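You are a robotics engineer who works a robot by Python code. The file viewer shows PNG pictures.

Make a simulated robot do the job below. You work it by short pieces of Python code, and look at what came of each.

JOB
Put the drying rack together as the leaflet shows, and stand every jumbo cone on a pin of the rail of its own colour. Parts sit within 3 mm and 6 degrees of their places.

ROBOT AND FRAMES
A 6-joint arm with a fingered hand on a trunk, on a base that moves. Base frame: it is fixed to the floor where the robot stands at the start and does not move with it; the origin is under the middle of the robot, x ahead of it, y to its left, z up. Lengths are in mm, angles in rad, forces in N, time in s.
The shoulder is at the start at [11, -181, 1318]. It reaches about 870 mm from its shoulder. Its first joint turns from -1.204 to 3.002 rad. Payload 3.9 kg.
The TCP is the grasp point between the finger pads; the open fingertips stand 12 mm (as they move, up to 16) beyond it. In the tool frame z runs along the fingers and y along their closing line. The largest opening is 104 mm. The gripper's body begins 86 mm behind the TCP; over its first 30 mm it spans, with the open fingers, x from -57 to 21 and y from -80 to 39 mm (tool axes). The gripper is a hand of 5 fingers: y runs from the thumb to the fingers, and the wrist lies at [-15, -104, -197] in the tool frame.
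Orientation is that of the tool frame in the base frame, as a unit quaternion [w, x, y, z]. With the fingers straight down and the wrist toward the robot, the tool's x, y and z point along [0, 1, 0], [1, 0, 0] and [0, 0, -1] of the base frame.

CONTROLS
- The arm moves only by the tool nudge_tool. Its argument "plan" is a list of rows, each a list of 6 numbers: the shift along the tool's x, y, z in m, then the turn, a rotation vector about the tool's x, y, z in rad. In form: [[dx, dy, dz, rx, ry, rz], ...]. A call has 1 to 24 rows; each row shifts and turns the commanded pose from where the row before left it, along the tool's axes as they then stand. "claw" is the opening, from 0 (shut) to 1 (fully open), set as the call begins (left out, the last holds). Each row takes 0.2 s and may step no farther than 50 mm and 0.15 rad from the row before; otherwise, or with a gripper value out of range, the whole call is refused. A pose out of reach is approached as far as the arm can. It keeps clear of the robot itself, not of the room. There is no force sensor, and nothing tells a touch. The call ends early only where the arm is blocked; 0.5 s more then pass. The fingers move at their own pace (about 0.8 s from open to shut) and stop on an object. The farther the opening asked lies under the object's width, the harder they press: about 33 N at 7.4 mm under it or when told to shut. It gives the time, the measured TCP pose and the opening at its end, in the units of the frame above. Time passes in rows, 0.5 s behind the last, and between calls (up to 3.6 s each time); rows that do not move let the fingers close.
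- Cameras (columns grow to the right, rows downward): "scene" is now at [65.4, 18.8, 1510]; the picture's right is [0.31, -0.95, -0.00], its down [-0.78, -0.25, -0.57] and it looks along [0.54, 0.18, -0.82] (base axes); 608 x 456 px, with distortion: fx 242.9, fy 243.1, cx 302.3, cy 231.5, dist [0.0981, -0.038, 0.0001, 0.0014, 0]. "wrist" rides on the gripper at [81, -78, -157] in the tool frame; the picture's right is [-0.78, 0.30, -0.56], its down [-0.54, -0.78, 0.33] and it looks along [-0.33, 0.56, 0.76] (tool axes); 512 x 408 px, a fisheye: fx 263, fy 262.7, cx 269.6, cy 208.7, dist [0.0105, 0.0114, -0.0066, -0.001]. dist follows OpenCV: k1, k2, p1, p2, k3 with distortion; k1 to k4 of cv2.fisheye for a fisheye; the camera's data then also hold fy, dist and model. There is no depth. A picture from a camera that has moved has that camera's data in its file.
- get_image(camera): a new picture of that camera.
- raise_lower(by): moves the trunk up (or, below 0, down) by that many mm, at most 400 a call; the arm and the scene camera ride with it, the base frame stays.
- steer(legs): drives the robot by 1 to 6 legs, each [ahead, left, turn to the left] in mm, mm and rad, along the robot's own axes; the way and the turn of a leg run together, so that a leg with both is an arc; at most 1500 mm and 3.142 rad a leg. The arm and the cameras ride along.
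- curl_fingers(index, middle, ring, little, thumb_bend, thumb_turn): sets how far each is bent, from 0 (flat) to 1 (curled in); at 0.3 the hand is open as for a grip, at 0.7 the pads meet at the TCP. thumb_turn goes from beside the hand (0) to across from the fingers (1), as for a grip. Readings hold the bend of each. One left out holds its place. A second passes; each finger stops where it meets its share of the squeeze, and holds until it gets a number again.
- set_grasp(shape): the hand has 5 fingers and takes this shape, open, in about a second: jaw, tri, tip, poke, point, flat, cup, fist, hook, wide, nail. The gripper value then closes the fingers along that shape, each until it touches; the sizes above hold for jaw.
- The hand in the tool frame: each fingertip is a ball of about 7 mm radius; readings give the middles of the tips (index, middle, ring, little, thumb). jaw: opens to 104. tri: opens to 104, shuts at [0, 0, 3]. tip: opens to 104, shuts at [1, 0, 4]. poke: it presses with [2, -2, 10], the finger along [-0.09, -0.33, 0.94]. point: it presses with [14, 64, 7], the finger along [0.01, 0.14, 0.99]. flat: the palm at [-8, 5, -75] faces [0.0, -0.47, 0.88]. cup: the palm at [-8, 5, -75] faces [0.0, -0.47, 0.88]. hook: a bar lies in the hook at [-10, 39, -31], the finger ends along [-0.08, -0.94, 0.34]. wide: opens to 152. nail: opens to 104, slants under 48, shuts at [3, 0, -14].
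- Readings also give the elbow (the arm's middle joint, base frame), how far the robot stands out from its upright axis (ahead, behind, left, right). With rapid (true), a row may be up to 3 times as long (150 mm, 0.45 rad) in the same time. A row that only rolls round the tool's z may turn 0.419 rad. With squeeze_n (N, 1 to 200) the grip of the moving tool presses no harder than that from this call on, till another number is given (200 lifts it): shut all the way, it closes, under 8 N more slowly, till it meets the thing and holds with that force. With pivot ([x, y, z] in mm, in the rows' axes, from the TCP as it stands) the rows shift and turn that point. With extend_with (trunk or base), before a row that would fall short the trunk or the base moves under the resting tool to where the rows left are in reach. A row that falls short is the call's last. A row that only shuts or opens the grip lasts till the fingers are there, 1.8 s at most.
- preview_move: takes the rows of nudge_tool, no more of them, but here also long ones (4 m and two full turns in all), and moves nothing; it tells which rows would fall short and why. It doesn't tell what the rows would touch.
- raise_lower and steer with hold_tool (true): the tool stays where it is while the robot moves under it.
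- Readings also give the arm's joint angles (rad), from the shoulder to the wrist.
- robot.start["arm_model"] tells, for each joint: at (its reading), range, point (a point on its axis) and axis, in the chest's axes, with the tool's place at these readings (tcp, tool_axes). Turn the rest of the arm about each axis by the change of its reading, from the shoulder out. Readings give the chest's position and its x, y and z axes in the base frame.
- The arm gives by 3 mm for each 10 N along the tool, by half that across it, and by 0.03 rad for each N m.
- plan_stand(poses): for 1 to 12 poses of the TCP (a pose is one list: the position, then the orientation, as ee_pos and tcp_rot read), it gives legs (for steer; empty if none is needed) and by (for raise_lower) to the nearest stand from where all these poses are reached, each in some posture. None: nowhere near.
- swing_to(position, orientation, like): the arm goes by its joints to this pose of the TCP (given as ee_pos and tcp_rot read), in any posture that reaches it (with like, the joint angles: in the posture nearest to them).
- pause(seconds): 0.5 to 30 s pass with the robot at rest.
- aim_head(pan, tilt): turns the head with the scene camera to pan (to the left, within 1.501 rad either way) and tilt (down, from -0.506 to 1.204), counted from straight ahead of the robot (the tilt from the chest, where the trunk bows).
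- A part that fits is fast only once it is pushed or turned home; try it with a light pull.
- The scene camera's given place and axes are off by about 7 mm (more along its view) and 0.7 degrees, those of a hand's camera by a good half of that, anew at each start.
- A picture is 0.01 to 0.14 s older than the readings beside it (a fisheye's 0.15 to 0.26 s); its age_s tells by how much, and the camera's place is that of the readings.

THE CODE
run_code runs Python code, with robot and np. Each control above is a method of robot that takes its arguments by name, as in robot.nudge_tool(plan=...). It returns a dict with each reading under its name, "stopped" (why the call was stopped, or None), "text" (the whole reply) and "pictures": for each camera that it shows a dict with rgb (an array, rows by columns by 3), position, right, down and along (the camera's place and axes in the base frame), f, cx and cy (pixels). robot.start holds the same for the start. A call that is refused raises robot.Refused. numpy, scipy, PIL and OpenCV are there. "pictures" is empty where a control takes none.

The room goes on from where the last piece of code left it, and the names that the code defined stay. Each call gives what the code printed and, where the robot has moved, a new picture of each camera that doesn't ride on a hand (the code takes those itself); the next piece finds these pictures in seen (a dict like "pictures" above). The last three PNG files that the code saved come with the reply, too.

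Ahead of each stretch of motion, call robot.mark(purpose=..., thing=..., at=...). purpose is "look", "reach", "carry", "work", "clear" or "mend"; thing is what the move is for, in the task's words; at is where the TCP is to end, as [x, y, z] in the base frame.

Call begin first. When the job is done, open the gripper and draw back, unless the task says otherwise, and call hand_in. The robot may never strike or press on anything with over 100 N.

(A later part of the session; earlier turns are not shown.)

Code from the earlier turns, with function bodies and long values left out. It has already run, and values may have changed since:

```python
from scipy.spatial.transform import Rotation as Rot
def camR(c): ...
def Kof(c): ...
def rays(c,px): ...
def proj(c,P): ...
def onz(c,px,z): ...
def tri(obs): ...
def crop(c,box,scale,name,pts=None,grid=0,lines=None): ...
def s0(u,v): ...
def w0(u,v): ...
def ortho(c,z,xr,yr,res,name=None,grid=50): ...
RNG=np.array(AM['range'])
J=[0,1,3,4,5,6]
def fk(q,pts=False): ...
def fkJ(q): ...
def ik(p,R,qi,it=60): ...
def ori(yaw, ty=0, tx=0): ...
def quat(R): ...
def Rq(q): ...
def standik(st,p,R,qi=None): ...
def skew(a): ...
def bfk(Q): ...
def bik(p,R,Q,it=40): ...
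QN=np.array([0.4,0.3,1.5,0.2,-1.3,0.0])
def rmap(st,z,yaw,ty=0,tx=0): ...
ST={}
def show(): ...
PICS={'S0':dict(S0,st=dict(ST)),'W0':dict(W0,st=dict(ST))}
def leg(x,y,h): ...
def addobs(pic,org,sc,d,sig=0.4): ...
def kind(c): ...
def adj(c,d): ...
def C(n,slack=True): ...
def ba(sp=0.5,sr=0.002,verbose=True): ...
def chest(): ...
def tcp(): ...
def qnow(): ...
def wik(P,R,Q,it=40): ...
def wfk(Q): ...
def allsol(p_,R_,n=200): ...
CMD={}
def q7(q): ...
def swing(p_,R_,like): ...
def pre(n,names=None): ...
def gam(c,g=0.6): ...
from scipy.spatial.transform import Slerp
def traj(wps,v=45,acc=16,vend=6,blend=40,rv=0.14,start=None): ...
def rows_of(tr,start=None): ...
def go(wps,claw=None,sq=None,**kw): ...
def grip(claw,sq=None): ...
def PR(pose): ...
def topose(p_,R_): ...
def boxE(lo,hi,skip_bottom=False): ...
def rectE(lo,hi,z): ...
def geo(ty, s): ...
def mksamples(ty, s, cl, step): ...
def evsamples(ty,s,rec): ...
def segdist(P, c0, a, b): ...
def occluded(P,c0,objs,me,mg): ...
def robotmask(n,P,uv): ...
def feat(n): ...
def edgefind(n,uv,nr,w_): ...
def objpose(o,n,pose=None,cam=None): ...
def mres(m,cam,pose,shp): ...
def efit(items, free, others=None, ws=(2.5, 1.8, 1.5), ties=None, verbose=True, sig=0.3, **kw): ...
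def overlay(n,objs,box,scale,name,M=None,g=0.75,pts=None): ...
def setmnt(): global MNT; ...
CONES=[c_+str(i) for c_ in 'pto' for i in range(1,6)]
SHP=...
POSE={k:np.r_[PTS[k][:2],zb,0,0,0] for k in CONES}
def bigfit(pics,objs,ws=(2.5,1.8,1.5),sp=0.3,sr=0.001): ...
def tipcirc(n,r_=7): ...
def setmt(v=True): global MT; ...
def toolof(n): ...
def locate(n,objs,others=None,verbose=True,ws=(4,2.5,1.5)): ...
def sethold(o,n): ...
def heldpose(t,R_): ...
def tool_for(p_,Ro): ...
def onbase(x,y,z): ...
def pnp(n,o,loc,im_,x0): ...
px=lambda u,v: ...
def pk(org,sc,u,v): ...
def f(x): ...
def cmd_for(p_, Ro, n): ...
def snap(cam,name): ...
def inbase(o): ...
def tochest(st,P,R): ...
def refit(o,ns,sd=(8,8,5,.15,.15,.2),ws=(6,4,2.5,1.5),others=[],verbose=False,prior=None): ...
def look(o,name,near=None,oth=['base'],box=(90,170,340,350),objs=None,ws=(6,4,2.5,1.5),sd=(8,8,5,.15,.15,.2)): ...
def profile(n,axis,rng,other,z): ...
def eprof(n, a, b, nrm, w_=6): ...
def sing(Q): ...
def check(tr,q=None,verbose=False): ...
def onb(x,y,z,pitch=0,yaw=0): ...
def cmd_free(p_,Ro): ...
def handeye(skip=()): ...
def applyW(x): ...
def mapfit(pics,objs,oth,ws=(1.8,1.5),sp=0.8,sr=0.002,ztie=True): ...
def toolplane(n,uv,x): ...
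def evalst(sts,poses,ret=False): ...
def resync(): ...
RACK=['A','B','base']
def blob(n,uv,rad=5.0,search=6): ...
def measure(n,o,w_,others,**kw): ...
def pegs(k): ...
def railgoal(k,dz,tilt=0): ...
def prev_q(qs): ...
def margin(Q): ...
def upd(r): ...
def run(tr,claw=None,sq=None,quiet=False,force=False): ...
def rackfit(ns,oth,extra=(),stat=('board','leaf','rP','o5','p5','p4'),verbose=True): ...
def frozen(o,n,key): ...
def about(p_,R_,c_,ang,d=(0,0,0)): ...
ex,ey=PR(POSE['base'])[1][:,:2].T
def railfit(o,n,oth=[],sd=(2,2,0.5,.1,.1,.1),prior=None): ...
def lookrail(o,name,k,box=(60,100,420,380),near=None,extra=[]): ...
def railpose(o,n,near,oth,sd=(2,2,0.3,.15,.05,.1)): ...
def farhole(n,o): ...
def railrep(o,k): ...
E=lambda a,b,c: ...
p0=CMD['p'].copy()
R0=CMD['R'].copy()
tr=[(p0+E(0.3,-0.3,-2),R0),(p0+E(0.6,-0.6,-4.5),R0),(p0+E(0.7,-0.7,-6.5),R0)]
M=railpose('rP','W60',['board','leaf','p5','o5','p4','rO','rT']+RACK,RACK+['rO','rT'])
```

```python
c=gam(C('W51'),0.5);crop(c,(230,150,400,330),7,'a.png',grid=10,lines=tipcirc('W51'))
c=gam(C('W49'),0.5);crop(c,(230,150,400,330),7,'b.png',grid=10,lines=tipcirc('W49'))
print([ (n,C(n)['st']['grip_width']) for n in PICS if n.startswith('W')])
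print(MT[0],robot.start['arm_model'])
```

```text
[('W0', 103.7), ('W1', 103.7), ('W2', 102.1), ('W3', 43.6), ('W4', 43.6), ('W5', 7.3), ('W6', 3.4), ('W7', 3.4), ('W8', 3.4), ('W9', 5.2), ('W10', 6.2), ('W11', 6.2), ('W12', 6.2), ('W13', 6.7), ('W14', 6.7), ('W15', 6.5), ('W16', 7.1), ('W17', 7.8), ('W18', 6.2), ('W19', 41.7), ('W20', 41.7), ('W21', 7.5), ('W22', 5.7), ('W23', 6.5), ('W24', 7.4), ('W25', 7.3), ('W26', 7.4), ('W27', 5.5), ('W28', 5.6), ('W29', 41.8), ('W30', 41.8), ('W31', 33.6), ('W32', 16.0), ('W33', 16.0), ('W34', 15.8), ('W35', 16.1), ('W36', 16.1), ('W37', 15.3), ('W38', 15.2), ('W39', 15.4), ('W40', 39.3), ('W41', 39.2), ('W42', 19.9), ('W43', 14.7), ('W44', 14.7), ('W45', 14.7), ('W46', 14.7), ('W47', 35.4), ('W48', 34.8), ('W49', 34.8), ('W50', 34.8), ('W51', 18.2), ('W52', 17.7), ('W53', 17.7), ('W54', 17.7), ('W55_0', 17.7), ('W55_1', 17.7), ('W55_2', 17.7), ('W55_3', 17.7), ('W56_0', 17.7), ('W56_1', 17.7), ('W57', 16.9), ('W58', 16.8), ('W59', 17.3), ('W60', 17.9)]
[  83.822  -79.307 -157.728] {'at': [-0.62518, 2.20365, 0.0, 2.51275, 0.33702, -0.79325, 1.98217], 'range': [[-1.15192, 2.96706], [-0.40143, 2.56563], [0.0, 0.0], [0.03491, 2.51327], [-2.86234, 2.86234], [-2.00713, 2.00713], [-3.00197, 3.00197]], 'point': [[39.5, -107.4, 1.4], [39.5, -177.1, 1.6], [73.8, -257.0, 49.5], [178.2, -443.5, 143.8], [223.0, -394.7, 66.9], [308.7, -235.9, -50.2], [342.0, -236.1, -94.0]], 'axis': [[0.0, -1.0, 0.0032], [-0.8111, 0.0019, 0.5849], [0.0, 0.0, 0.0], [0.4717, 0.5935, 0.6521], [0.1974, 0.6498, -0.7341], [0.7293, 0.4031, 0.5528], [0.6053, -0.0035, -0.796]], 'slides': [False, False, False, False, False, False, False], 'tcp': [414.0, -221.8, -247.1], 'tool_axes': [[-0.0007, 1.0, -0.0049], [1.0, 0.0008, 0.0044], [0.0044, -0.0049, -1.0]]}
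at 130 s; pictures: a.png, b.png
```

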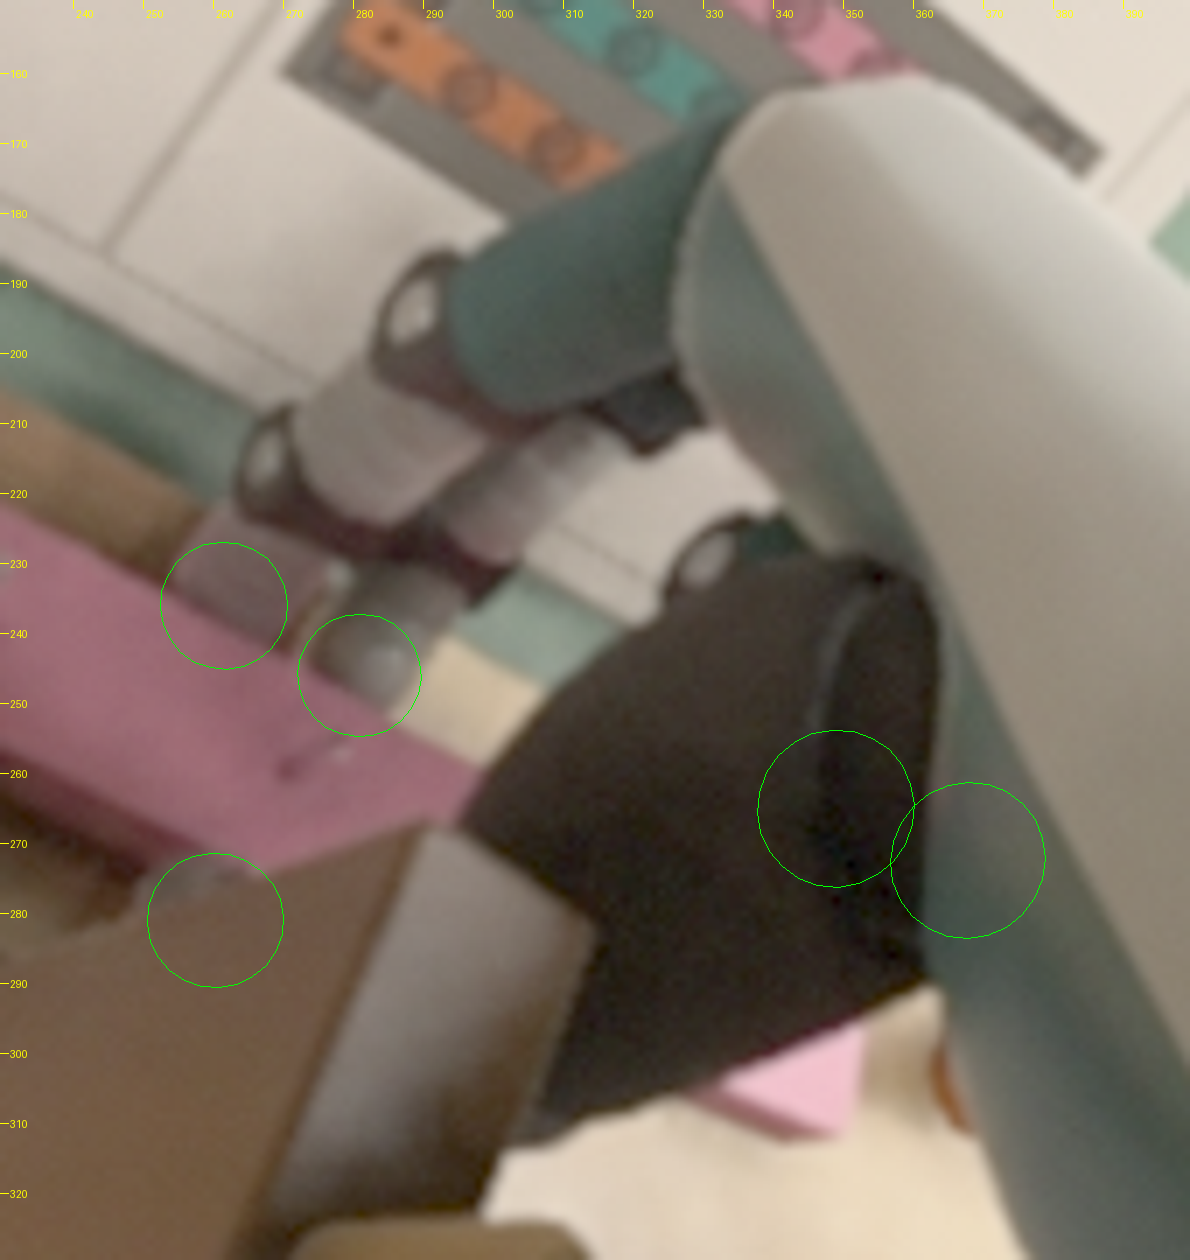

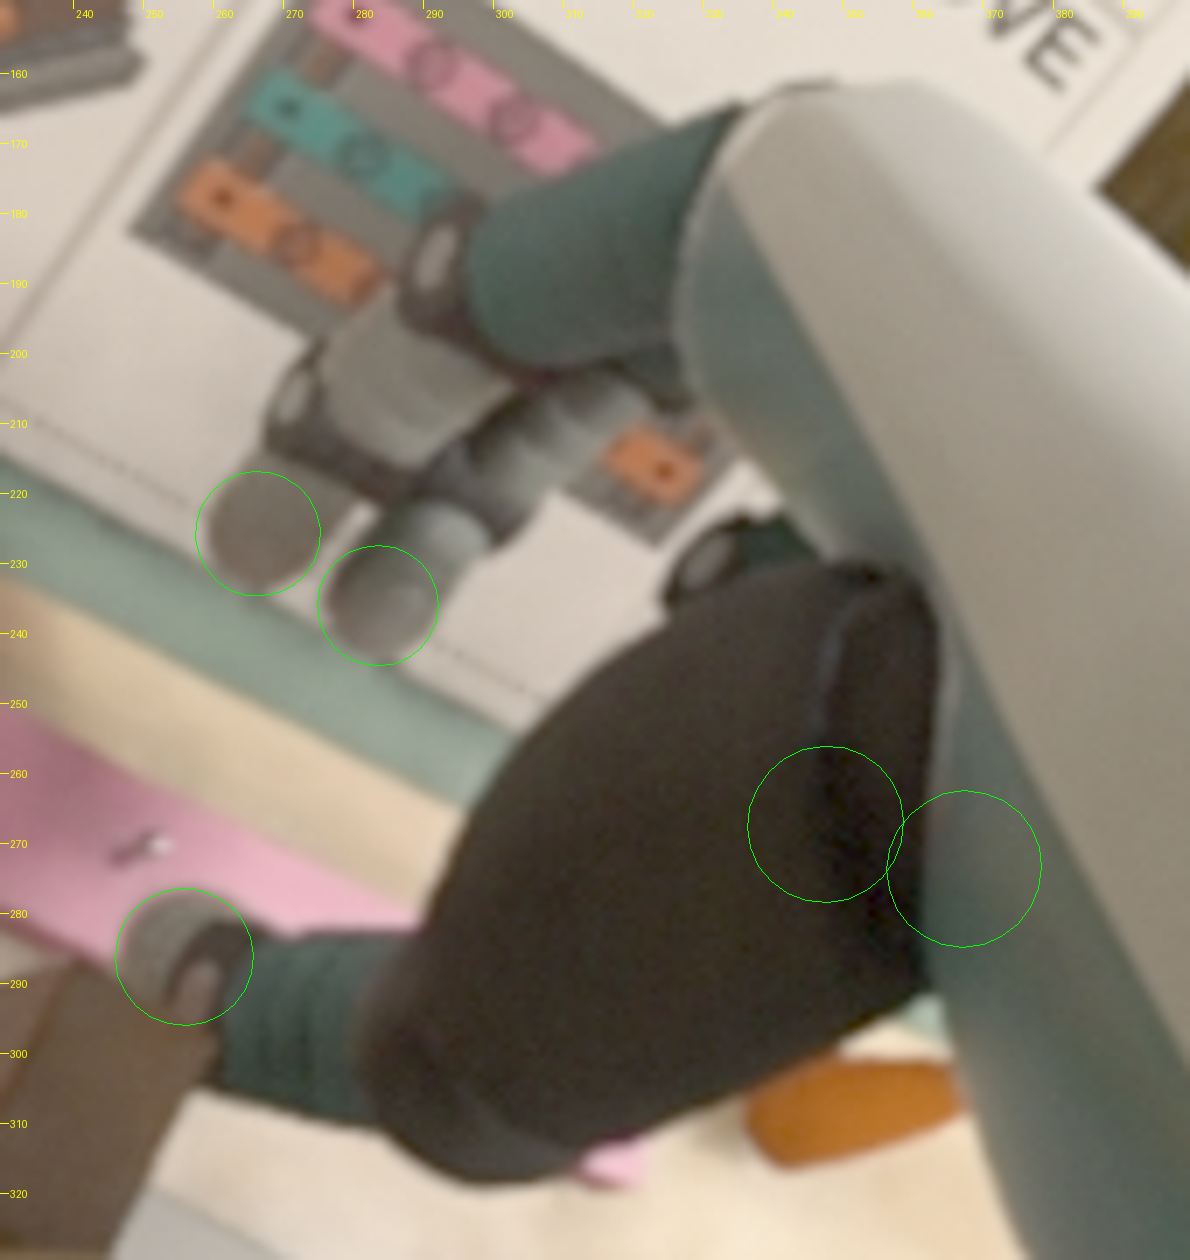

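```python
print('W51 idx DIP',toolplane('W51',[267.5,215.5],17),'PIP',toolplane('W51',[288.5,194],19),'ring PIP',toolplane('W51',[330.5,230.5],-18))
print('W49 idx DIP',toolplane('W49',[271,206],17),'PIP',toolplane('W49',[291.5,187.5],19),'thumb IP',toolplane('W49',[258,291],9), 'thumb MCP',toolplane('W49',[297,302],3),toolplane('W49',[297,302],8))
print(C('W26')['st']['fingertips'])
c=gam(C('W26'),0.5);crop(c,(230,150,400,330),7,'a.png',grid=10,lines=tipcirc('W26'))
for k in PICS:
    if k.startswith('S'):print(k,end=' ')
crop(gam(C('S49'),0.7),(265,185,345,250),14,'b.png',grid=10)
```

```text
W51 idx DIP [[17.  23.4 -9.5]] PIP [[ 19.   30.6 -34.2]] ring PIP [[-18.   20.7 -40.6]]
W49 idx DIP [[17.  32.4 -9.6]] PIP [[ 19.   35.9 -35.4]] thumb IP [[  9.  -33.5 -17.5]] thumb MCP [[  3.  -40.5 -50.9]] [[  8.  -42.9 -57.5]]
[[7.3, 8.8, 2.8], [-7.8, 7.7, 2.8], [-25.3, -3.7, -66.1], [-37.2, -5.4, -69.8], [-1.1, -13.6, 2.8]]
S0 S1 S2 S3 S6 S7 S8 S10 S11 S20 S30 S31 S32 S41 S48 S49
at 130 s; pictures: a.png, b.png
```

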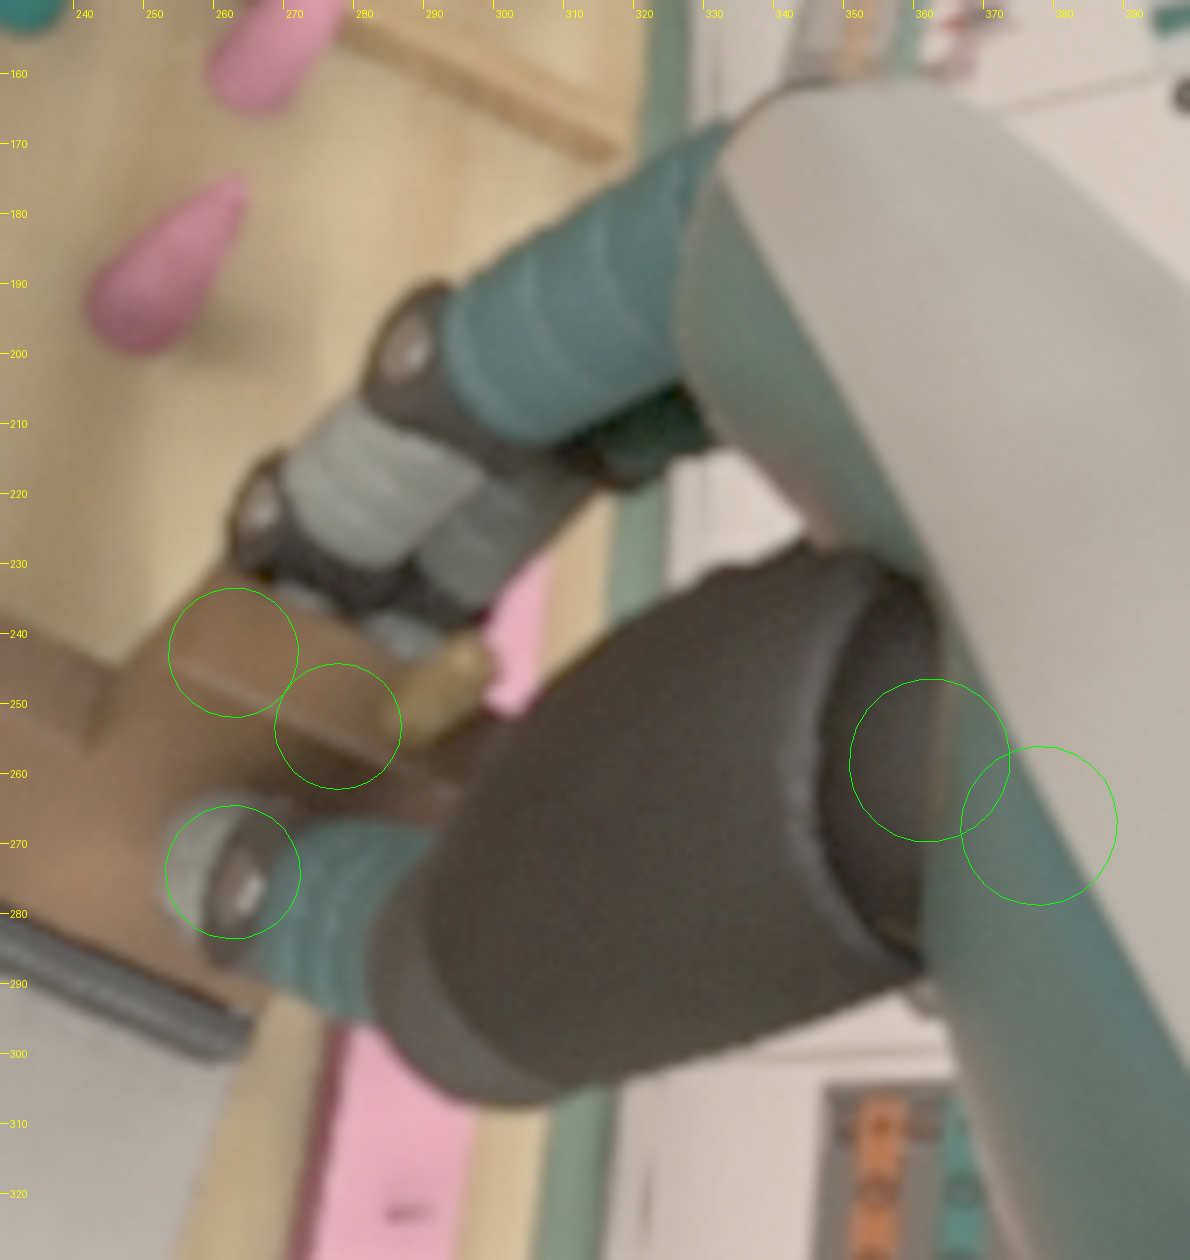

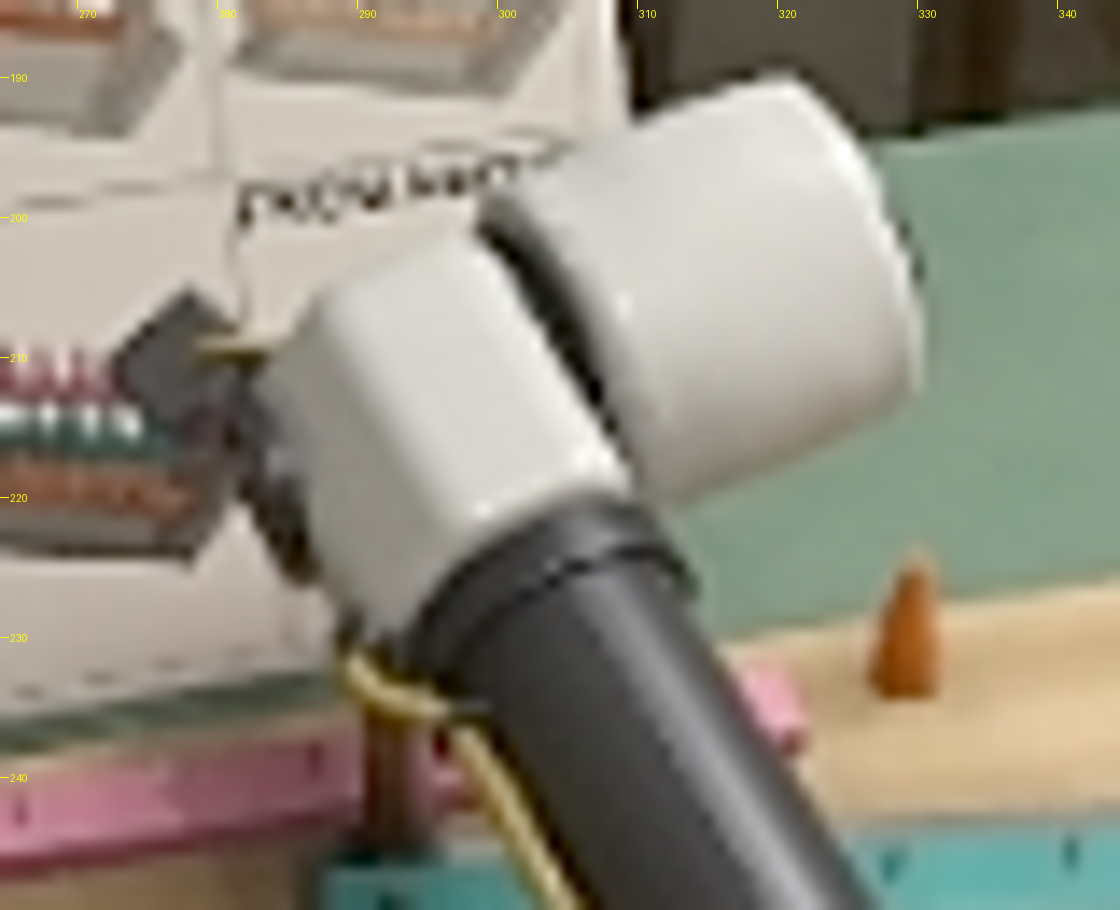

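```python
def handcaps(w):
    yf=w/2+7;yt=-yf;L=[]
    for s in(1,-1):
        tip=np.array([s*8.5,yf,4]);dip=np.array([s*9,yf+8.8,-9.6]);pip=np.array([s*10,22.7+0.55*yf,-35]);mcp=np.array([s*11-1,30,-78])
        L+=[(tip,dip,7.5),(dip,pip,8.5),(pip,mcp,9.5)]
    tp=np.array([0,yt,2.7]);ip=np.array([0,yt-9.3,-17.3]);mc=np.array([2,-33+0.33*yt,-52]);cm=np.array([4,-28,-88])
    L+=[(tp,ip,8.5),(ip,mc,10.5),(mc,cm,17)]
    L+=[([-28,22,-80],[-27,20.7,-40],9.5),([-27,20.7,-40],[-26,-3,-42],9),([-45,14,-86],[-42,14,-49],9),([-42,14,-49],[-39,-4,-51],9)]
    for x in(8,-17,-42):L+=[([x,30,-82],[x,-40,-118],17)]
    L+=[([-15,-55,-115],[-15,-104,-197],42),([75,-80,-160],[95,-80,-165],24),([-15,-80,-160],[80,-85,-170],18)]
    P=[];r=[]
    for a,b,r_ in L:
        a=np.array(a,float);b=np.array(b,float);n=max(2,int(np.linalg.norm(b-a)/5)+1)
        P+=list(np.linspace(a,b,n));r+=[r_]*n
    return np.array(P),np.array(r)
def dbox(P,pose,lo,hi):
    t,R_=PR(pose);q=(P-t)@R_;d=np.maximum(np.maximum(np.array(lo)-q,q-np.array(hi)),0);return np.linalg.norm(d,axis=1)
def dcone(P,c):
    q=P-c;rr=np.hypot(q[:,0],q[:,1]);zs=np.linspace(0,44,12);rs=np.interp(zs,[0,14.6,29.3,44],SHP['cone'][:4])
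    return np.sqrt(np.maximum(rr[:,None]-rs,0)**2+(q[:,2:3]-zs)**2).min(1)
def clear(p_,R_,w,cones,held=False):
    P,r=handcaps(w)
    if held:
        zs=np.array([4.,10,18,26,34,41]);P=np.r_[P,np.array([0,1.2,3.5])+np.outer(HG-zs,(R0C.T@[0,0,-1.]))];r=np.r_[r,np.interp(zs,[0,14.6,29.3,44],SHP['cone'][:4])]
    P=p_+P@R_.T;D={}
    for k,c in cones.items():D[k]=(dcone(P,c)-r).min()
    for k in('rO','rT','rP'):D[k]=(dbox(P,POSE[k],[-12,-130,0],[12,130,10.1])-r).min()
    for k in 'AB':D[k]=min((dbox(P,POSE[k],[(i-1)*46.1-23,-6,-12],[(i-1)*46.1+23,6,30+30*i])-r).min() for i in range(3))
    t,Rl=PR(POSE['leaf']);q=(P-t)@Rl;D['leaf']=(dbox(P,POSE['leaf'],[-150,-210,-3],[150,210,1])-r).min()
    D['shelf']=(np.hypot(np.maximum(P[:,0]-380,0),np.maximum(525-P[:,1],0))-r).min()
    k=min(D,key=D.get);return round(float(D[k]),1),k
HG=20.;TX=-7;R0C=ori(0,0,TX);CH=np.array([0,1.2,3.5])
def toolat(base,yaw):
    R_=ori(yaw,0,TX);return np.array(base,float)+[0,0,HG]-R_@CH,R_
def pin(r,i):
    t,R_=PR(POSE[r]);return t+R_@[0,(i-2)*40.,10.1]
CP={k:np.r_[POSE[k][:2],810.] for k in CONES}
for k in CONES:
    oth={j:CP[j] for j in CONES if j!=k and 'pto'.index(j[0])>='pto'.index(k[0])}
    for r,cl in(('rP','p'),('rT','t')):
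        if 'pto'.index(cl)<'pto'.index(k[0]):oth.update({r+str(i):pin(r,i) for i in range(5)})
    print(k,[(y,)+clear(*toolat(CP[k],y),24,oth) for y in((-30,0,15,30,45,60,90) if k!='o5' else(-110,-90,-75,-60,0,45,60,75,90,105,120))])
oth={'P%d'%i:pin('rP',i) for i in range(5)};oth.update({'T1':pin('rT',1),'T3':pin('rT',3)})
print([(y,)+clear(*toolat(pin('rT',2),y-8.6),22,oth) for y in range(-60,61,10)])
```

```text
p1 [(-30, 20.8, 'shelf'), (0, 30.0, 't1'), (15, 28.7, 't1'), (30, 28.6, 't1'), (45, 31.2, 't1'), (60, 32.2, 't1'), (90, 29.1, 't1')]
p2 [(-30, 17.8, 't5'), (0, 20.6, 't5'), (15, 19.6, 't5'), (30, 19.8, 't5'), (45, 20.2, 't5'), (60, 12.3, 't5'), (90, 0.8, 't5')]
p3 [(-30, 15.0, 't5'), (0, 1.8, 't5'), (15, 2.3, 't5'), (30, 9.2, 't5'), (45, 16.9, 't5'), (60, 18.8, 'p4'), (90, 13.7, 'p4')]
p4 [(-30, 23.0, 't5'), (0, 37.8, 'rP'), (15, 32.9, 'rT'), (30, 20.1, 'rT'), (45, 10.7, 'rP'), (60, -5.0, 'rP'), (90, -9.3, 'rP')]
p5 [(-30, 35.6, 'rO'), (0, 28.5, 'A'), (15, 28.4, 'A'), (30, 30.3, 'A'), (45, 28.1, 'A'), (60, 29.0, 'A'), (90, 24.0, 'rO')]
t1 [(-30, 45.3, 't2'), (0, 43.1, 't2'), (15, 43.2, 't2'), (30, 45.6, 't2'), (45, 47.2, 't3'), (60, 38.0, 't2'), (90, 28.2, 't2')]
t2 [(-30, 34.6, 'o2'), (0, 18.5, 'o2'), (15, 15.5, 'o2'), (30, 18.3, 'o2'), (45, 25.8, 'o2'), (60, 35.8, 'o2'), (90, 41.5, 't3')]
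t3 [(-30, 4.7, 'o3'), (0, 4.3, 'o3'), (15, 3.5, 'o3'), (30, 2.5, 'o3'), (45, 5.7, 'o3'), (60, 11.4, 'o3'), (90, 0.3, 't4')]
t4 [(-30, 7.8, 'o4'), (0, 14.3, 'o4'), (15, 14.1, 'o4'), (30, 13.4, 'o4'), (45, 14.7, 'o4'), (60, 9.6, 'o4'), (90, -5.7, 'o4')]
t5 [(-30, 70.8, 'o2'), (0, 76.3, 'o4'), (15, 75.1, 'o4'), (30, 75.8, 'rT'), (45, 60.8, 'rT'), (60, 50.4, 'rT'), (90, 36.5, 'rP')]
o1 [(-30, -30.2, 'shelf'), (0, -24.0, 'shelf'), (15, -24.0, 'shelf'), (30, 7.5, 'shelf'), (45, 43.6, 'shelf'), (60, 49.4, 'shelf'), (90, 43.0, 'shelf')]
o2 [(-30, 89.1, 'shelf'), (0, 81.3, 'shelf'), (15, 93.0, 'shelf'), (30, 118.9, 'o4'), (45, 115.2, 'o4'), (60, 113.3, 'o4'), (90, 114.6, 'o4')]
o3 [(-30, 22.8, 'leaf'), (0, 22.8, 'leaf'), (15, 22.6, 'leaf'), (30, 24.3, 'leaf'), (45, 27.6, 'leaf'), (60, 28.2, 'leaf'), (90, 28.4, 'leaf')]
o4 [(-30, 45.7, 'leaf'), (0, 47.3, 'leaf'), (15, 45.9, 'leaf'), (30, 45.7, 'leaf'), (45, 46.6, 'leaf'), (60, 48.6, 'leaf'), (90, 50.8, 'leaf')]
o5 [(-110, -3.2, 'leaf'), (-90, 19.2, 'rP'), (-75, 0.9, 'rP3'), (-60, -19.7, 'rP3'), (0, -25.0, 'rP1'), (45, 1.4, 'rP0'), (60, -2.8, 'rP0'), (75, 17.3, 'rP0'), (90, 38.5, 'rP'), (105, 47.2, 'leaf'), (120, 45.7, 'leaf')]
[(-60, 2.5, 'T1'), (-50, 4.6, 'rP'), (-40, 2.9, 'rP'), (-30, 2.0, 'rP'), (-20, 1.7, 'rP'), (-10, 2.1, 'rP'), (0, 3.1, 'rP'), (10, 2.1, 'rP'), (20, 1.7, 'rP'), (30, 2.0, 'rP'), (40, 2.9, 'rP'), (50, 3.0, 'P2'), (60, 1.3, 'P2')]
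at 130 s; pictures: none, as the robot has not moved
```

```python
HG=25.;CH=np.array([0,1.3,3.5])
oth={'P%d'%i:pin('rP',i) for i in range(5)};oth.update({'T1':pin('rT',1),'T3':pin('rT',3)})
for TX in(0,-5,-8,-12):
    R0C=ori(0,0,TX);print(TX,[(w,y)+clear(*toolat(pin('rT',2),y-8.6),w,oth) for w in(10,18) for y in(-10,0,10,20)])
TX=-7;R0C=ori(0,0,TX)
YW={}
for k in CONES:
    oth={j:CP[j] for j in CONES if j!=k and 'pto'.index(j[0])>='pto'.index(k[0])}
    for r,cl in(('rP','p'),('rT','t')):
        if 'pto'.index(cl)<'pto'.index(k[0]):oth.update({r+str(i):pin(r,i) for i in range(5)})
    L=[(y,clear(*toolat(CP[k],y),22,oth)[0]) for y in range(-45,121,15)];print(k,L)
    YW[k]=[y for y,d in L if d>9]
def poses_for(k,dz=0):
    return [(k+'_%d'%y,toolat(CP[k]+[0,0,dz],y)[0],[toolat(CP[k],y)[1]]) for y in YW[k]]
PL=[('%s%d'%(r,i),toolat(pin(r,i)+[0,0,dz],-8.6)[0],[ori(-8.6,0,TX)]) for r in('rP','rT','rO') for i in(0,4) for dz in(0,45)]
sts=[(x,y,h,z) for x in(20,50,80) for y in(160,195) for h in(0.3,0.4,0.5,0.6,0.7) for z in(1200,1250,1303)]
ps=[];ix=[]
for k in CONES:
    for q in poses_for(k):ps.append(q);ix.append(k)
M,O=evalst(sts,ps+PL);ix=np.array(ix)
Mc=np.stack([M[:,:len(ix)][:,ix==k].max(1) for k in CONES],1);Mp=M[:,len(ix):].min(1)
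sc=np.minimum(Mp,np.sort(Mc,1)[:,2])
print(CONES)
for i in np.argsort(-sc)[:12]:print(sts[i],'place',Mp[i].round(2),Mc[i].round(2))
```

```text
0 [(10, -10, 2.7, 'P2'), (10, 0, 5.6, 'P2'), (10, 10, 2.5, 'P2'), (10, 20, 1.5, 'P2'), (18, -10, 0.6, 'P2'), (18, 0, 3.7, 'P2'), (18, 10, 0.3, 'P2'), (18, 20, -0.5, 'P2')]
-5 [(10, -10, 6.5, 'P2'), (10, 0, 9.0, 'P2'), (10, 10, 6.3, 'P2'), (10, 20, 5.1, 'P2'), (18, -10, 4.5, 'P2'), (18, 0, 6.6, 'rP'), (18, 10, 4.2, 'P2'), (18, 20, 3.2, 'P2')]
-8 [(10, -10, 8.9, 'P2'), (10, 0, 10.9, 'rP'), (10, 10, 8.7, 'P2'), (10, 20, 7.4, 'P2'), (18, -10, 6.8, 'P2'), (18, 0, 8.0, 'rP'), (18, 10, 6.6, 'P2'), (18, 20, 5.6, 'P2')]
-12 [(10, -10, 11.4, 'rP'), (10, 0, 12.4, 'rP'), (10, 10, 11.4, 'rP'), (10, 20, 10.5, 'P2'), (18, -10, 8.2, 'P2'), (18, 0, 9.6, 'rP'), (18, 10, 8.0, 'P2'), (18, 20, 6.9, 'P2')]
p1 [(-45, 34.4), (-30, 20.7), (-15, 30.3), (0, 32.1), (15, 30.7), (30, 30.5), (45, 32.9), (60, 35.0), (75, 33.7), (90, 33.1), (105, 33.9), (120, 34.5)]
p2 [(-45, 15.9), (-30, 21.1), (-15, 22.7), (0, 24.3), (15, 23.4), (30, 23.5), (45, 21.4), (60, 13.9), (75, 7.3), (90, 3.5), (105, 6.1), (120, 13.1)]
p3 [(-45, 19.4), (-30, 16.4), (-15, 9.6), (0, 4.3), (15, 4.7), (30, 10.8), (45, 18.3), (60, 21.1), (75, 16.7), (90, 17.2), (105, 22.6), (120, 22.9)]
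p4 [(-45, 21.1), (-30, 26.6), (-15, 35.3), (0, 38.1), (15, 35.5), (30, 23.9), (45, 12.4), (60, -2.7), (75, -9.7), (90, -6.3), (105, 1.9), (120, 16.8)]
p5 [(-45, 42.6), (-30, 36.9), (-15, 32.5), (0, 29.8), (15, 29.8), (30, 31.7), (45, 29.5), (60, 30.3), (75, 31.9), (90, 27.2), (105, 26.9), (120, 27.6)]
t1 [(-45, 51.5), (-30, 48.2), (-15, 45.1), (0, 46.1), (15, 46.1), (30, 48.4), (45, 50.0), (60, 40.7), (75, 33.8), (90, 31.4), (105, 34.2), (120, 41.3)]
t2 [(-45, 35.9), (-30, 36.0), (-15, 29.1), (0, 22.5), (15, 19.8), (30, 22.3), (45, 29.1), (60, 38.1), (75, 45.4), (90, 44.6), (105, 43.2), (120, 42.8)]
t3 [(-45, 11.3), (-30, 6.5), (-15, 4.5), (0, 6.4), (15, 5.7), (30, 4.6), (45, 7.3), (60, 12.4), (75, 8.7), (90, 2.8), (105, 2.2), (120, 7.7)]
t4 [(-45, 3.9), (-30, 8.8), (-15, 12.8), (0, 17.5), (15, 18.7), (30, 18.0), (45, 16.1), (60, 10.7), (75, 2.9), (90, -3.9), (105, -5.5), (120, 1.0)]
t5 [(-45, 66.9), (-30, 72.5), (-15, 81.0), (0, 77.9), (15, 76.8), (30, 77.8), (45, 63.1), (60, 52.9), (75, 47.3), (90, 39.4), (105, 43.0), (120, 56.2)]
o1 [(-45, -42.0), (-30, -30.2), (-15, -24.0), (0, -24.0), (15, -24.0), (30, 7.6), (45, 43.7), (60, 49.4), (75, 45.7), (90, 43.4), (105, 41.7), (120, 42.9)]
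o2 [(-45, 73.6), (-30, 89.0), (-15, 90.4), (0, 81.2), (15, 92.9), (30, 119.9), (45, 117.7), (60, 114.7), (75, 114.7), (90, 115.8), (105, 113.4), (120, 100.0)]
o3 [(-45, 25.7), (-30, 26.0), (-15, 28.1), (0, 26.2), (15, 25.7), (30, 27.0), (45, 29.8), (60, 30.7), (75, 29.2), (90, 30.8), (105, 31.2), (120, 18.8)]
o4 [(-45, 49.7), (-30, 49.0), (-15, 49.3), (0, 50.7), (15, 49.3), (30, 48.9), (45, 49.7), (60, 51.5), (75, 53.2), (90, 53.3), (105, 54.3), (120, 43.6)]
o5 [(-45, -25.7), (-30, -31.8), (-15, -36.5), (0, -23.9), (15, -27.1), (30, -6.0), (45, 6.3), (60, 0.6), (75, 19.4), (90, 43.2), (105, 49.1), (120, 47.9)]
['p1', 'p2', 'p3', 'p4', 'p5', 't1', 't2', 't3', 't4', 't5', 'o1', 'o2', 'o3', 'o4', 'o5']
(50, 160, 0.3, 1200) place -0.35 [-0.03  0.18  0.31  0.12  0.11 -0.01  0.09  0.02  0.06  0.18 -1.37 -0.01 -0.32  0.21  0.02]
(80, 195, 0.3, 1303) place -0.38 [-0.1   0.21  0.26  0.14  0.42 -0.01  0.09  0.02  0.06  0.24 -1.08 -0.01 -0.34  0.21 -0.48]
(80, 160, 0.3, 1303) place -0.21 [-0.37  0.02  0.21  0.06  0.41 -0.36  0.01 -0.32  0.04  0.22 -1.23 -0.04 -0.44  0.08 -0.39]
(80, 160, 0.3, 1250) place -0.39 [-0.37  0.15  0.26  0.16  0.26 -0.07  0.03 -0.04  0.    0.17 -1.47 -0.08 -0.16  0.14  0.17]
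(50, 160, 0.3, 1250) place -0.08 [-0.33  0.01  0.27  0.12  0.33 -0.32  0.03 -0.31  0.09  0.23 -1.19  0.01 -0.43  0.13 -0.42]
(20, 160, 0.3, 1200) place -0.07 [-0.03 -0.02  0.33  0.18  0.27 -0.02  0.09 -0.33  0.15  0.24 -1.09  0.07 -0.45  0.19 -0.47]
(20, 195, 0.3, 1250) place -0.34 [ 0.01  0.05  0.3   0.24  0.28  0.02  0.13 -0.36  0.1   0.32 -0.8   0.12 -0.46  0.18 -0.62]
(50, 195, 0.3, 1303) place -0.0 [-0.03  0.    0.25  0.19  0.49 -0.01  0.09 -0.37  0.06  0.29 -0.84  0.07 -0.46  0.2  -0.62]
(50, 160, 0.4, 1303) place -0.38 [ 0.02  0.03  0.34  0.21  0.44 -0.01  0.12 -0.38  0.13  0.31 -0.67  0.1  -0.47  0.22 -0.5 ]
(20, 160, 0.4, 1303) place 0.07 [ 0.    0.09  0.34  0.26  0.5  -0.04  0.11 -0.48 -0.31  0.32 -0.45  0.11 -0.56  0.15 -0.65]
(80, 160, 0.4, 1303) place -0.49 [-0.09  0.24  0.29  0.18  0.4  -0.01  0.12  0.06  0.09  0.26 -0.91  0.02 -0.35  0.23 -0.15]
(50, 195, 0.3, 1250) place -0.5 [ 0.01  0.21  0.32  0.2   0.28  0.03  0.14  0.06  0.11  0.25 -1.04  0.04 -0.38  0.22 -0.49]
at 130 s; pictures: none, as the robot has not moved
```

```python
show();print(RNG[J],QN)
def detail(st,poses):
    for n,p_,Rs in poses:
        a,b=tochest(st,np.array([p_]),np.array(Rs));Q,e=bik(a,b,QN[None].copy(),it=60)
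        print(n,np.round(p_),Q[0].round(2),'e',e.round(1),'m',margin(Q).round(2),'s',(-sing(Q)).round())
st0=(51.6,188.5,0.332,1303)
detail(st0,PL)
detail(st0,[(k+'_%d'%y,toolat(CP[k],y)[0],[toolat(CP[k],y)[1]]) for k,y in(('p1',30),('p1',60),('p1',0),('p2',15),('p2',45),('p3',45),('p4',15),('p5',-9),('t1',30),('t3',60),('o3',45),('o5',90))])
```

```text
t 130.2 tcp [641.4, -75.8, 927.4] q [-0.029, 0.763, 0.644, 0.049] w 17.9 base [51.6, 188.5, 0.332] chest [23.9, 175.5, 1303.5] J [ 0.08   0.67   1.806  0.37  -1.232  0.696]
[[-1.152  2.967]
 [-0.401  2.566]
 [ 0.035  2.513]
 [-2.862  2.862]
 [-2.007  2.007]
 [-3.002  3.002]] [ 0.4  0.3  1.5  0.2 -1.3  0. ]
rP0 [ 633. -117.  954.] [-0.05  0.83  1.9   0.34 -1.18  0.58] e [0.] m [0.61] s [57.]
rP0 [ 633. -117.  999.] [-0.04  0.97  1.99  0.44 -1.24  0.66] e [0.] m [0.53] s [40.]
rP4 [656.  42. 953.] [ 0.31  0.15  1.78 -0.17 -1.41  0.25] e [0.] m [0.3] s [95.]
rP4 [656.  42. 998.] [ 0.38  0.16  1.84 -0.16 -1.54  0.22] e [0.] m [0.33] s [90.]
rT0 [ 587. -109.  924.] [-0.25  0.86  2.01  0.25 -1.1   0.73] e [0.] m [0.51] s [49.]
rT0 [ 587. -109.  969.] [-0.34  1.12  2.11  0.35 -1.1   0.95] e [0.] m [0.41] s [19.]
rT4 [612.  49. 923.] [ 0.17  0.09  1.88 -0.24 -1.37  0.26] e [0.] m [0.17] s [92.]
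rT4 [612.  49. 968.] [ 0.23  0.1   1.96 -0.22 -1.51  0.22] e [0.] m [0.21] s [85.]
rO0 [ 541. -103.  893.] [-0.42  0.83  2.07  0.12 -1.03  0.84] e [0.] m [0.45] s [47.]
rO0 [ 541. -103.  938.] [-0.63  1.27  2.17  0.15 -0.98  1.29] e [1.1] m [0.34] s [0.]
rO4 [565.  55. 893.] [ 0.02  0.01  1.96 -0.32 -1.29  0.26] e [0.] m [0.] s [89.]
rO4 [565.  55. 938.] [ 0.08  0.01  2.05 -0.3  -1.44  0.21] e [0.] m [0.04] s [82.]
p1_30 [557. 452. 838.] [ 0.37 -0.4   1.13 -0.64 -0.82 -0.12] e [166.] m [-0.24] s [66.]
p1_60 [558. 451. 838.] [ 0.46 -0.4   1.15 -0.04 -1.01 -0.83] e [78.1] m [-0.22] s [91.]
p1_0 [557. 453. 838.] [ 0.42 -0.4   0.89 -1.21 -0.93  0.77] e [192.5] m [-0.23] s [66.]
p2_15 [617. 296. 838.] [ 0.34 -0.38  1.3  -0.49 -0.91  0.  ] e [0.] m [-0.23] s [77.]
p2_45 [618. 296. 838.] [ 0.37 -0.24  1.4   0.09 -1.09 -0.67] e [0.] m [-0.08] s [98.]
p3_45 [668. 251. 838.] [ 0.48 -0.09  1.28  0.26 -1.07 -0.69] e [0.] m [0.1] s [97.]
p4_15 [656. 189. 838.] [ 0.33 -0.12  1.42 -0.18 -0.99 -0.1 ] e [0.] m [0.03] s [90.]
p5_-9 [ 456. -170.  838.] [-1.09  1.32  1.92 -0.45 -0.68  1.93] e [2.9] m [0.06] s [0.]
t1_30 [625. 456. 838.] [ 0.66 -0.4   0.7  -0.56 -0.69  0.07] e [69.6] m [-0.16] s [52.]
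t3_60 [700. 399. 838.] [ 1.05 -0.22  0.25  0.42 -0.68 -1.01] e [5.6] m [-0.08] s [-0.]
o3_45 [741. 403. 838.] [ 0.98 -0.24  0.35  0.07 -0.61 -0.52] e [35.1] m [0.02] s [17.]
o5_90 [737. -84. 838.] [ 0.87  0.54  0.54  1.05 -1.66 -2.01] e [83.4] m [0.2] s [14.]
at 130 s; pictures: none, as the robot has not moved
```

```python
import time
def evalst2(sts,poses):
    Ps=np.array([p[1] for p in poses],float);Rs=np.array([p[2][0] for p in poses]);A=[];B=[]
    for st in sts:
        a,b=tochest(st,Ps,Rs);A.append(a);B.append(b)
    A=np.concatenate(A);B=np.concatenate(B);Q,e=bik(A,B,np.tile(QN,(len(A),1)),it=36)
    m=np.where(e>1,-0.3-e/200,np.minimum(margin(Q),(-sing(Q)-20)/150));return m.reshape(len(sts),-1)
ps=[];ix=[]
for k in CONES:
    for y in YW[k]:
        if -15<=y<=(75 if k!='o5' else 120):ps.append((k+'_%d'%y,toolat(CP[k],y)[0],[toolat(CP[k],y)[1]]));ix.append(k)
ix=np.array(ix)
PL=[('%s%d'%(r,i),toolat(pin(r,i)+[0,0,dz],-8.6)[0],[ori(-8.6,0,TX)]) for r in('rP','rT','rO') for i in(0,2,4) for dz in(0,30)]
HS=np.arange(0.1,0.91,0.05);t0=time.time();RES={}
for x in(-10,20,50,80):
  for y in(130,190):
    for z in(1240,1303):
        M=evalst2([(x,y,h,z) for h in HS],ps+PL);RES[(x,y,z)]=M
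        def rng(v):
            i=np.where(v>0.04)[0];return '%d-%d'%(round(HS[i[0]]*100),round(HS[i[-1]]*100)) if len(i) else '--'
        Mp=M[:,len(ix):].reshape(len(HS),9,2).min(2)
        print((x,y,z),'pins',' '.join(rng(Mp[:,j]) for j in range(9)),'|',' '.join(k+':'+rng(M[:,:len(ix)][:,ix==k].max(1)) for k in CONES))
print(time.time()-t0)
```

```text
(-10, 130, 1240) pins 10-45 10-60 15-70 10-40 10-55 25-70 10-40 20-55 35-70 | p1:60-90 p2:35-90 p3:20-90 p4:15-90 p5:10-30 t1:55-90 t2:35-90 t3:70-90 t4:50-90 t5:10-90 o1:-- o2:50-90 o3:80-90 o4:45-90 o5:--
(-10, 130, 1303) pins 10-50 10-65 15-75 10-50 10-65 25-80 10-50 20-65 40-80 | p1:50-90 p2:30-90 p3:25-90 p4:10-90 p5:10-50 t1:65-90 t2:40-90 t3:90-90 t4:70-90 t5:20-90 o1:-- o2:50-90 o3:-- o4:60-90 o5:--
(-10, 190, 1240) pins 10-40 10-50 10-60 10-35 10-45 15-60 10-30 10-45 20-60 | p1:55-90 p2:25-90 p3:10-90 p4:10-90 p5:10-25 t1:40-90 t2:20-90 t3:55-90 t4:35-90 t5:10-90 o1:-- o2:40-90 o3:65-90 o4:30-90 o5:--
(-10, 190, 1303) pins 10-45 10-55 10-70 10-40 10-55 15-65 10-40 10-55 25-70 | p1:50-90 p2:20-90 p3:20-90 p4:10-90 p5:10-45 t1:45-90 t2:25-90 t3:70-90 t4:55-90 t5:10-90 o1:-- o2:40-90 o3:85-90 o4:45-90 o5:--
(20, 130, 1240) pins 10-40 10-55 20-70 10-35 15-55 30-70 10-35 25-55 45-70 | p1:70-90 p2:45-90 p3:20-90 p4:25-90 p5:10-25 t1:50-90 t2:40-90 t3:55-90 t4:35-90 t5:25-90 o1:-- o2:60-90 o3:70-90 o4:30-90 o5:70-80
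(20, 130, 1303) pins 10-45 10-60 20-75 10-45 15-60 30-75 10-45 25-60 45-80 | p1:65-90 p2:40-90 p3:25-90 p4:20-90 p5:10-45 t1:60-90 t2:40-90 t3:75-90 t4:55-90 t5:20-90 o1:-- o2:55-90 o3:85-90 o4:45-90 o5:--
(20, 190, 1240) pins 10-35 10-45 10-60 10-30 10-40 15-55 10-25 10-40 25-55 | p1:65-90 p2:35-90 p3:10-90 p4:10-90 p5:10-20 t1:40-90 t2:35-90 t3:40-90 t4:25-90 t5:10-90 o1:-- o2:50-90 o3:50-90 o4:20-90 o5:--
(20, 190, 1303) pins 10-40 10-50 10-65 10-35 10-50 20-65 10-35 10-50 30-65 | p1:60-90 p2:30-90 p3:15-90 p4:10-90 p5:10-35 t1:50-90 t2:25-90 t3:55-90 t4:40-90 t5:10-90 o1:-- o2:45-90 o3:70-90 o4:30-90 o5:--
(50, 130, 1240) pins 10-35 10-50 25-65 10-35 20-50 35-65 10-30 30-50 50-70 | p1:75-90 p2:50-90 p3:20-90 p4:30-90 p5:10-25 t1:55-90 t2:50-90 t3:40-90 t4:30-90 t5:30-90 o1:-- o2:65-90 o3:55-90 o4:25-90 o5:40-80
(50, 130, 1303) pins 10-40 10-55 30-70 10-40 20-55 40-75 10-40 35-60 55-80 | p1:75-90 p2:50-90 p3:20-90 p4:30-90 p5:10-45 t1:55-90 t2:45-90 t3:60-90 t4:45-90 t5:30-90 o1:-- o2:65-90 o3:75-90 o4:35-90 o5:70-90
(50, 190, 1240) pins 10-30 10-40 10-55 10-25 10-40 20-55 10-20 10-35 35-55 | p1:70-90 p2:40-90 p3:10-90 p4:20-90 p5:10-15 t1:50-90 t2:40-90 t3:30-90 t4:20-90 t5:20-90 o1:-- o2:55-90 o3:35-90 o4:15-90 o5:--
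(50, 190, 1303) pins 10-35 10-45 15-60 10-30 10-45 25-60 10-30 15-45 40-65 | p1:70-90 p2:40-90 p3:15-90 p4:15-90 p5:10-30 t1:45-90 t2:40-90 t3:45-90 t4:30-90 t5:15-90 o1:-- o2:55-90 o3:55-90 o4:20-90 o5:--
(80, 130, 1240) pins 10-30 15-50 30-65 10-30 20-45 45-65 10-30 35-50 60-70 | p1:85-90 p2:55-90 p3:30-90 p4:35-90 p5:10-20 t1:65-90 t2:60-90 t3:50-90 t4:40-90 t5:40-90 o1:-- o2:75-90 o3:45-90 o4:25-90 o5:20-80
(80, 130, 1303) pins 10-40 15-55 35-70 10-35 25-55 50-75 15-40 40-60 60-80 | p1:85-90 p2:55-90 p3:25-90 p4:35-90 p5:10-40 t1:65-90 t2:55-90 t3:45-90 t4:35-90 t5:35-90 o1:-- o2:75-90 o3:60-90 o4:30-90 o5:40-90
(80, 190, 1240) pins 10-25 10-35 15-50 10-20 10-35 25-50 10-15 15-35 40-55 | p1:80-90 p2:45-90 p3:15-90 p4:25-90 p5:10-10 t1:60-90 t2:50-90 t3:45-90 t4:35-90 t5:25-90 o1:-- o2:65-90 o3:30-90 o4:10-90 o5:35-70
(80, 190, 1303) pins 10-30 10-45 20-60 10-25 10-45 30-60 10-25 20-45 40-65 | p1:80-90 p2:45-90 p3:10-90 p4:25-90 p5:10-25 t1:60-90 t2:50-90 t3:40-90 t4:30-90 t5:25-90 o1:-- o2:65-90 o3:40-90 o4:20-90 o5:65-80
11.791903972625732
at 130 s; pictures: none, as the robot has not moved
```

```python
PLACED={}
def others_of(k=None):
    d={j:CP[j] for j in CONES if j!=k and j not in PLACED};d.update({j:pin(*PLACED[j]) for j in PLACED if j!=k});return d
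def pathclear(tr,w,k,held=False,skip=0):
    out=[];prev=(CMD['p'],CMD['R'])
    for p_,R_ in tr:
        out.append(min(clear(p_,R_,w,others_of(k),held),clear((p_+prev[0])/2,R_,w,others_of(k),held)));prev=(p_,R_)
    return out
print({k:v for k,v in ST.items() if 'stand' in k or 'out' in k})
ph,Rh=toolat(CP['p4']+[0,0,32],5)
Rm=Slerp([0,1],Rot.from_matrix([CMD['R'],Rh]))
tr=[(CMD['p']+[0,0,1.5],CMD['R']),(CMD['p']+[0,0,3],CMD['R'])]
tr+=traj([(CMD['p']+[0,0,52],CMD['R']),(np.r_[ph[0],165,972],Rm(0.9).as_matrix()),(ph+[0,0,15],Rh),(ph,Rh)],v=45,acc=14,vend=5,blend=45,start=tr[-1])
print(check(tr));
for (p_,R_),c_ in zip(tr,pathclear(tr,33,None)):print(p_.round(),c_)
for y in(-30,-15,0,15,30,45):
    detail(st0,[('p5_%d'%y,toolat(CP['p5']+[0,0,dz],y)[0],[toolat(CP['p5'],y)[1]]) for dz in(0,50)])
```

```text
{'stands out': [522.0, 321.0, 284.0, 514.0]}
{'margin': -0.01, 'err': 0.0, 'step': 0.24, 'elbowz': 1009, 'sing': 67, 'q': array([ 0.36, -0.17,  1.43, -0.36, -1.07,  0.09])}
[641. -77. 925.] (2.6, 'rP')
[641. -77. 926.] (2.6, 'rP')
[641. -77. 940.] (3.5, 'rP')
[641. -75. 964.] (17.4, 'rP')
[643. -45. 975.] (33.9, 'rP')
[645.  -2. 974.] (38.6, 'rP')
[648.  42. 974.] (38.4, 'rP')
[651.  85. 973.] (38.3, 'rP')
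[654. 128. 972.] (39.3, 'rP')
[655. 161. 958.] (54.2, 'rP')
[656. 178. 924.] (57.5, 'rP')
[656. 187. 893.] (32.0, 'p4')
[656. 189. 875.] (18.7, 'p4')
[656. 189. 870.] (16.2, 'p4')
p5_-30 [ 457. -169.  838.] [-0.72  0.85  2.03 -0.18 -1.05  1.4 ] e [0.] m [0.43] s [45.]
p5_-30 [ 457. -169.  888.] [-0.93  1.24  2.17 -0.12 -1.17  1.79] e [10.8] m [0.22] s [0.]
p5_-15 [ 456. -170.  838.] [-0.96  1.14  1.98 -0.29 -0.76  1.66] e [0.] m [0.2] s [16.]
p5_-15 [ 456. -170.  888.] [-1.05  1.35  2.12 -0.29 -0.82  1.85] e [62.3] m [0.1] s [-8.]
p5_0 [ 456. -170.  838.] [-1.11  1.36  1.85 -0.62 -0.55  2.01] e [10.9] m [0.04] s [0.]
p5_0 [ 456. -170.  888.] [-1.05  1.32  2.02 -0.46 -0.6   1.77] e [72.9] m [0.11] s [-2.]
p5_15 [ 456. -171.  838.] [-0.89  1.26  1.69 -1.43 -0.07  2.53] e [56.6] m [0.26] s [3.]
p5_15 [ 456. -171.  888.] [-1.13  1.49  1.85 -0.76 -0.49  2.05] e [63.4] m [0.02] s [-10.]
p5_30 [ 457. -171.  838.] [-0.93  1.23  1.63 -0.37  0.11  1.25] e [33.2] m [0.22] s [-6.]
p5_30 [ 457. -171.  888.] [-1.04  1.4   1.68 -0.17  0.04  1.22] e [85.7] m [0.11] s [3.]
p5_45 [ 457. -172.  838.] [-0.99  1.32  1.6   0.04  0.34  0.72] e [18.7] m [0.17] s [-0.]
p5_45 [ 457. -172.  888.] [-1.08  1.45  1.59 -0.02  0.32  0.93] e [78.3] m [0.08] s [7.]
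at 130 s; pictures: none, as the robot has not moved
```

```python
def stmargin(sts,tr):
    return evalst2(sts,[('',p_,[R_]) for p_,R_ in tr]).min(1)
RY=-8.6
def carry_wps(k,yaw,r,i,hz=20,zt=None):
    p0,R0=toolat(CP[k],yaw);p1,R1=toolat(pin(r,i)+[0,0,hz],RY);sl=Slerp([0,1],Rot.from_matrix([R0,R1]))
    zt=p1[2]+8 if zt is None else zt
    return p0,R0,p1,R1,sl,zt
def simple(k,yaw,r,i):
    p0,R0,p1,R1,sl,zt=carry_wps(k,yaw,r,i)
    w=[(p0+[0,0,60],R0),(np.r_[p0[:2]*.7+p1[:2]*.3,zt],sl(.3).as_matrix()),(p1+[0,0,8],R1),(p1-[0,0,20],R1)]
    return [(p0,R0)]+traj(w,start=(p0,R0),v=50,acc=50)
sts=[(x,190,h,1303) for x in(-20,0,20,51) for h in(0.2,0.27,0.34,0.41)]
print(sts)
for k,ys,i in(('p5',(-35,-20,-9),0),('p4',(0,20,35),1),('p3',(45,55),2),('p2',(15,30,45),3)):
    for y in ys:print(k,y,stmargin(sts,simple(k,y,'rP',i)).round(2).reshape(4,4).tolist())
```

```text
[(-20, 190, 0.2, 1303), (-20, 190, 0.27, 1303), (-20, 190, 0.34, 1303), (-20, 190, 0.41, 1303), (0, 190, 0.2, 1303), (0, 190, 0.27, 1303), (0, 190, 0.34, 1303), (0, 190, 0.41, 1303), (20, 190, 0.2, 1303), (20, 190, 0.27, 1303), (20, 190, 0.34, 1303), (20, 190, 0.41, 1303), (51, 190, 0.2, 1303), (51, 190, 0.27, 1303), (51, 190, 0.34, 1303), (51, 190, 0.41, 1303)]
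p5 -35 [[0.29, 0.16, -0.34, -0.64], [0.23, 0.08, -0.45, -0.7], [0.17, -0.05, -0.57, -0.75], [0.06, -0.39, -0.66, -0.8]]
p5 -20 [[0.23, 0.03, -0.59, -0.83], [0.15, -0.32, -0.69, -0.88], [0.06, -0.52, -0.75, -0.92], [-0.33, -0.66, -0.82, -0.93]]
p5 -9 [[0.18, -0.35, -0.75, -0.98], [0.08, -0.51, -0.84, -1.0], [-0.31, -0.69, -0.89, -0.95], [-0.55, -0.79, -0.92, -1.03]]
p4 0 [[0.01, 0.06, 0.11, 0.17], [-0.04, 0.02, 0.08, 0.14], [-0.08, -0.02, 0.04, 0.1], [-0.15, -0.09, -0.03, 0.04]]
p4 20 [[0.08, 0.13, 0.19, 0.25], [0.04, 0.1, 0.16, 0.22], [-0.0, 0.06, 0.12, 0.18], [-0.07, -0.0, 0.07, 0.12]]
p4 35 [[0.15, 0.21, 0.26, 0.33], [0.12, 0.17, 0.23, 0.3], [0.08, 0.14, 0.2, 0.27], [0.02, 0.09, 0.15, 0.18]]
p3 45 [[-0.0, 0.18, 0.24, 0.3], [0.1, 0.15, 0.21, 0.26], [0.05, 0.11, 0.17, 0.23], [-0.01, 0.05, 0.11, 0.17]]
p3 55 [[-0.36, -0.0, 0.17, 0.26], [0.1, 0.21, 0.26, 0.32], [0.11, 0.17, 0.22, 0.28], [0.05, 0.11, 0.17, 0.23]]
p2 15 [[-0.16, -0.12, -0.06, -0.01], [-0.4, -0.17, -0.11, -0.05], [-0.52, -0.31, -0.16, -0.1], [-0.71, -0.5, -0.25, -0.18]]
p2 30 [[-0.11, -0.06, -0.0, 0.06], [-0.16, -0.11, -0.05, 0.01], [-0.31, -0.15, -0.1, -0.03], [-0.5, -0.23, -0.17, -0.11]]
p2 45 [[-0.03, 0.02, 0.08, 0.14], [-0.08, -0.02, 0.04, 0.1], [-0.13, -0.07, -0.01, 0.06], [-0.2, -0.14, -0.08, -0.01]]
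at 130 s; pictures: none, as the robot has not moved
```

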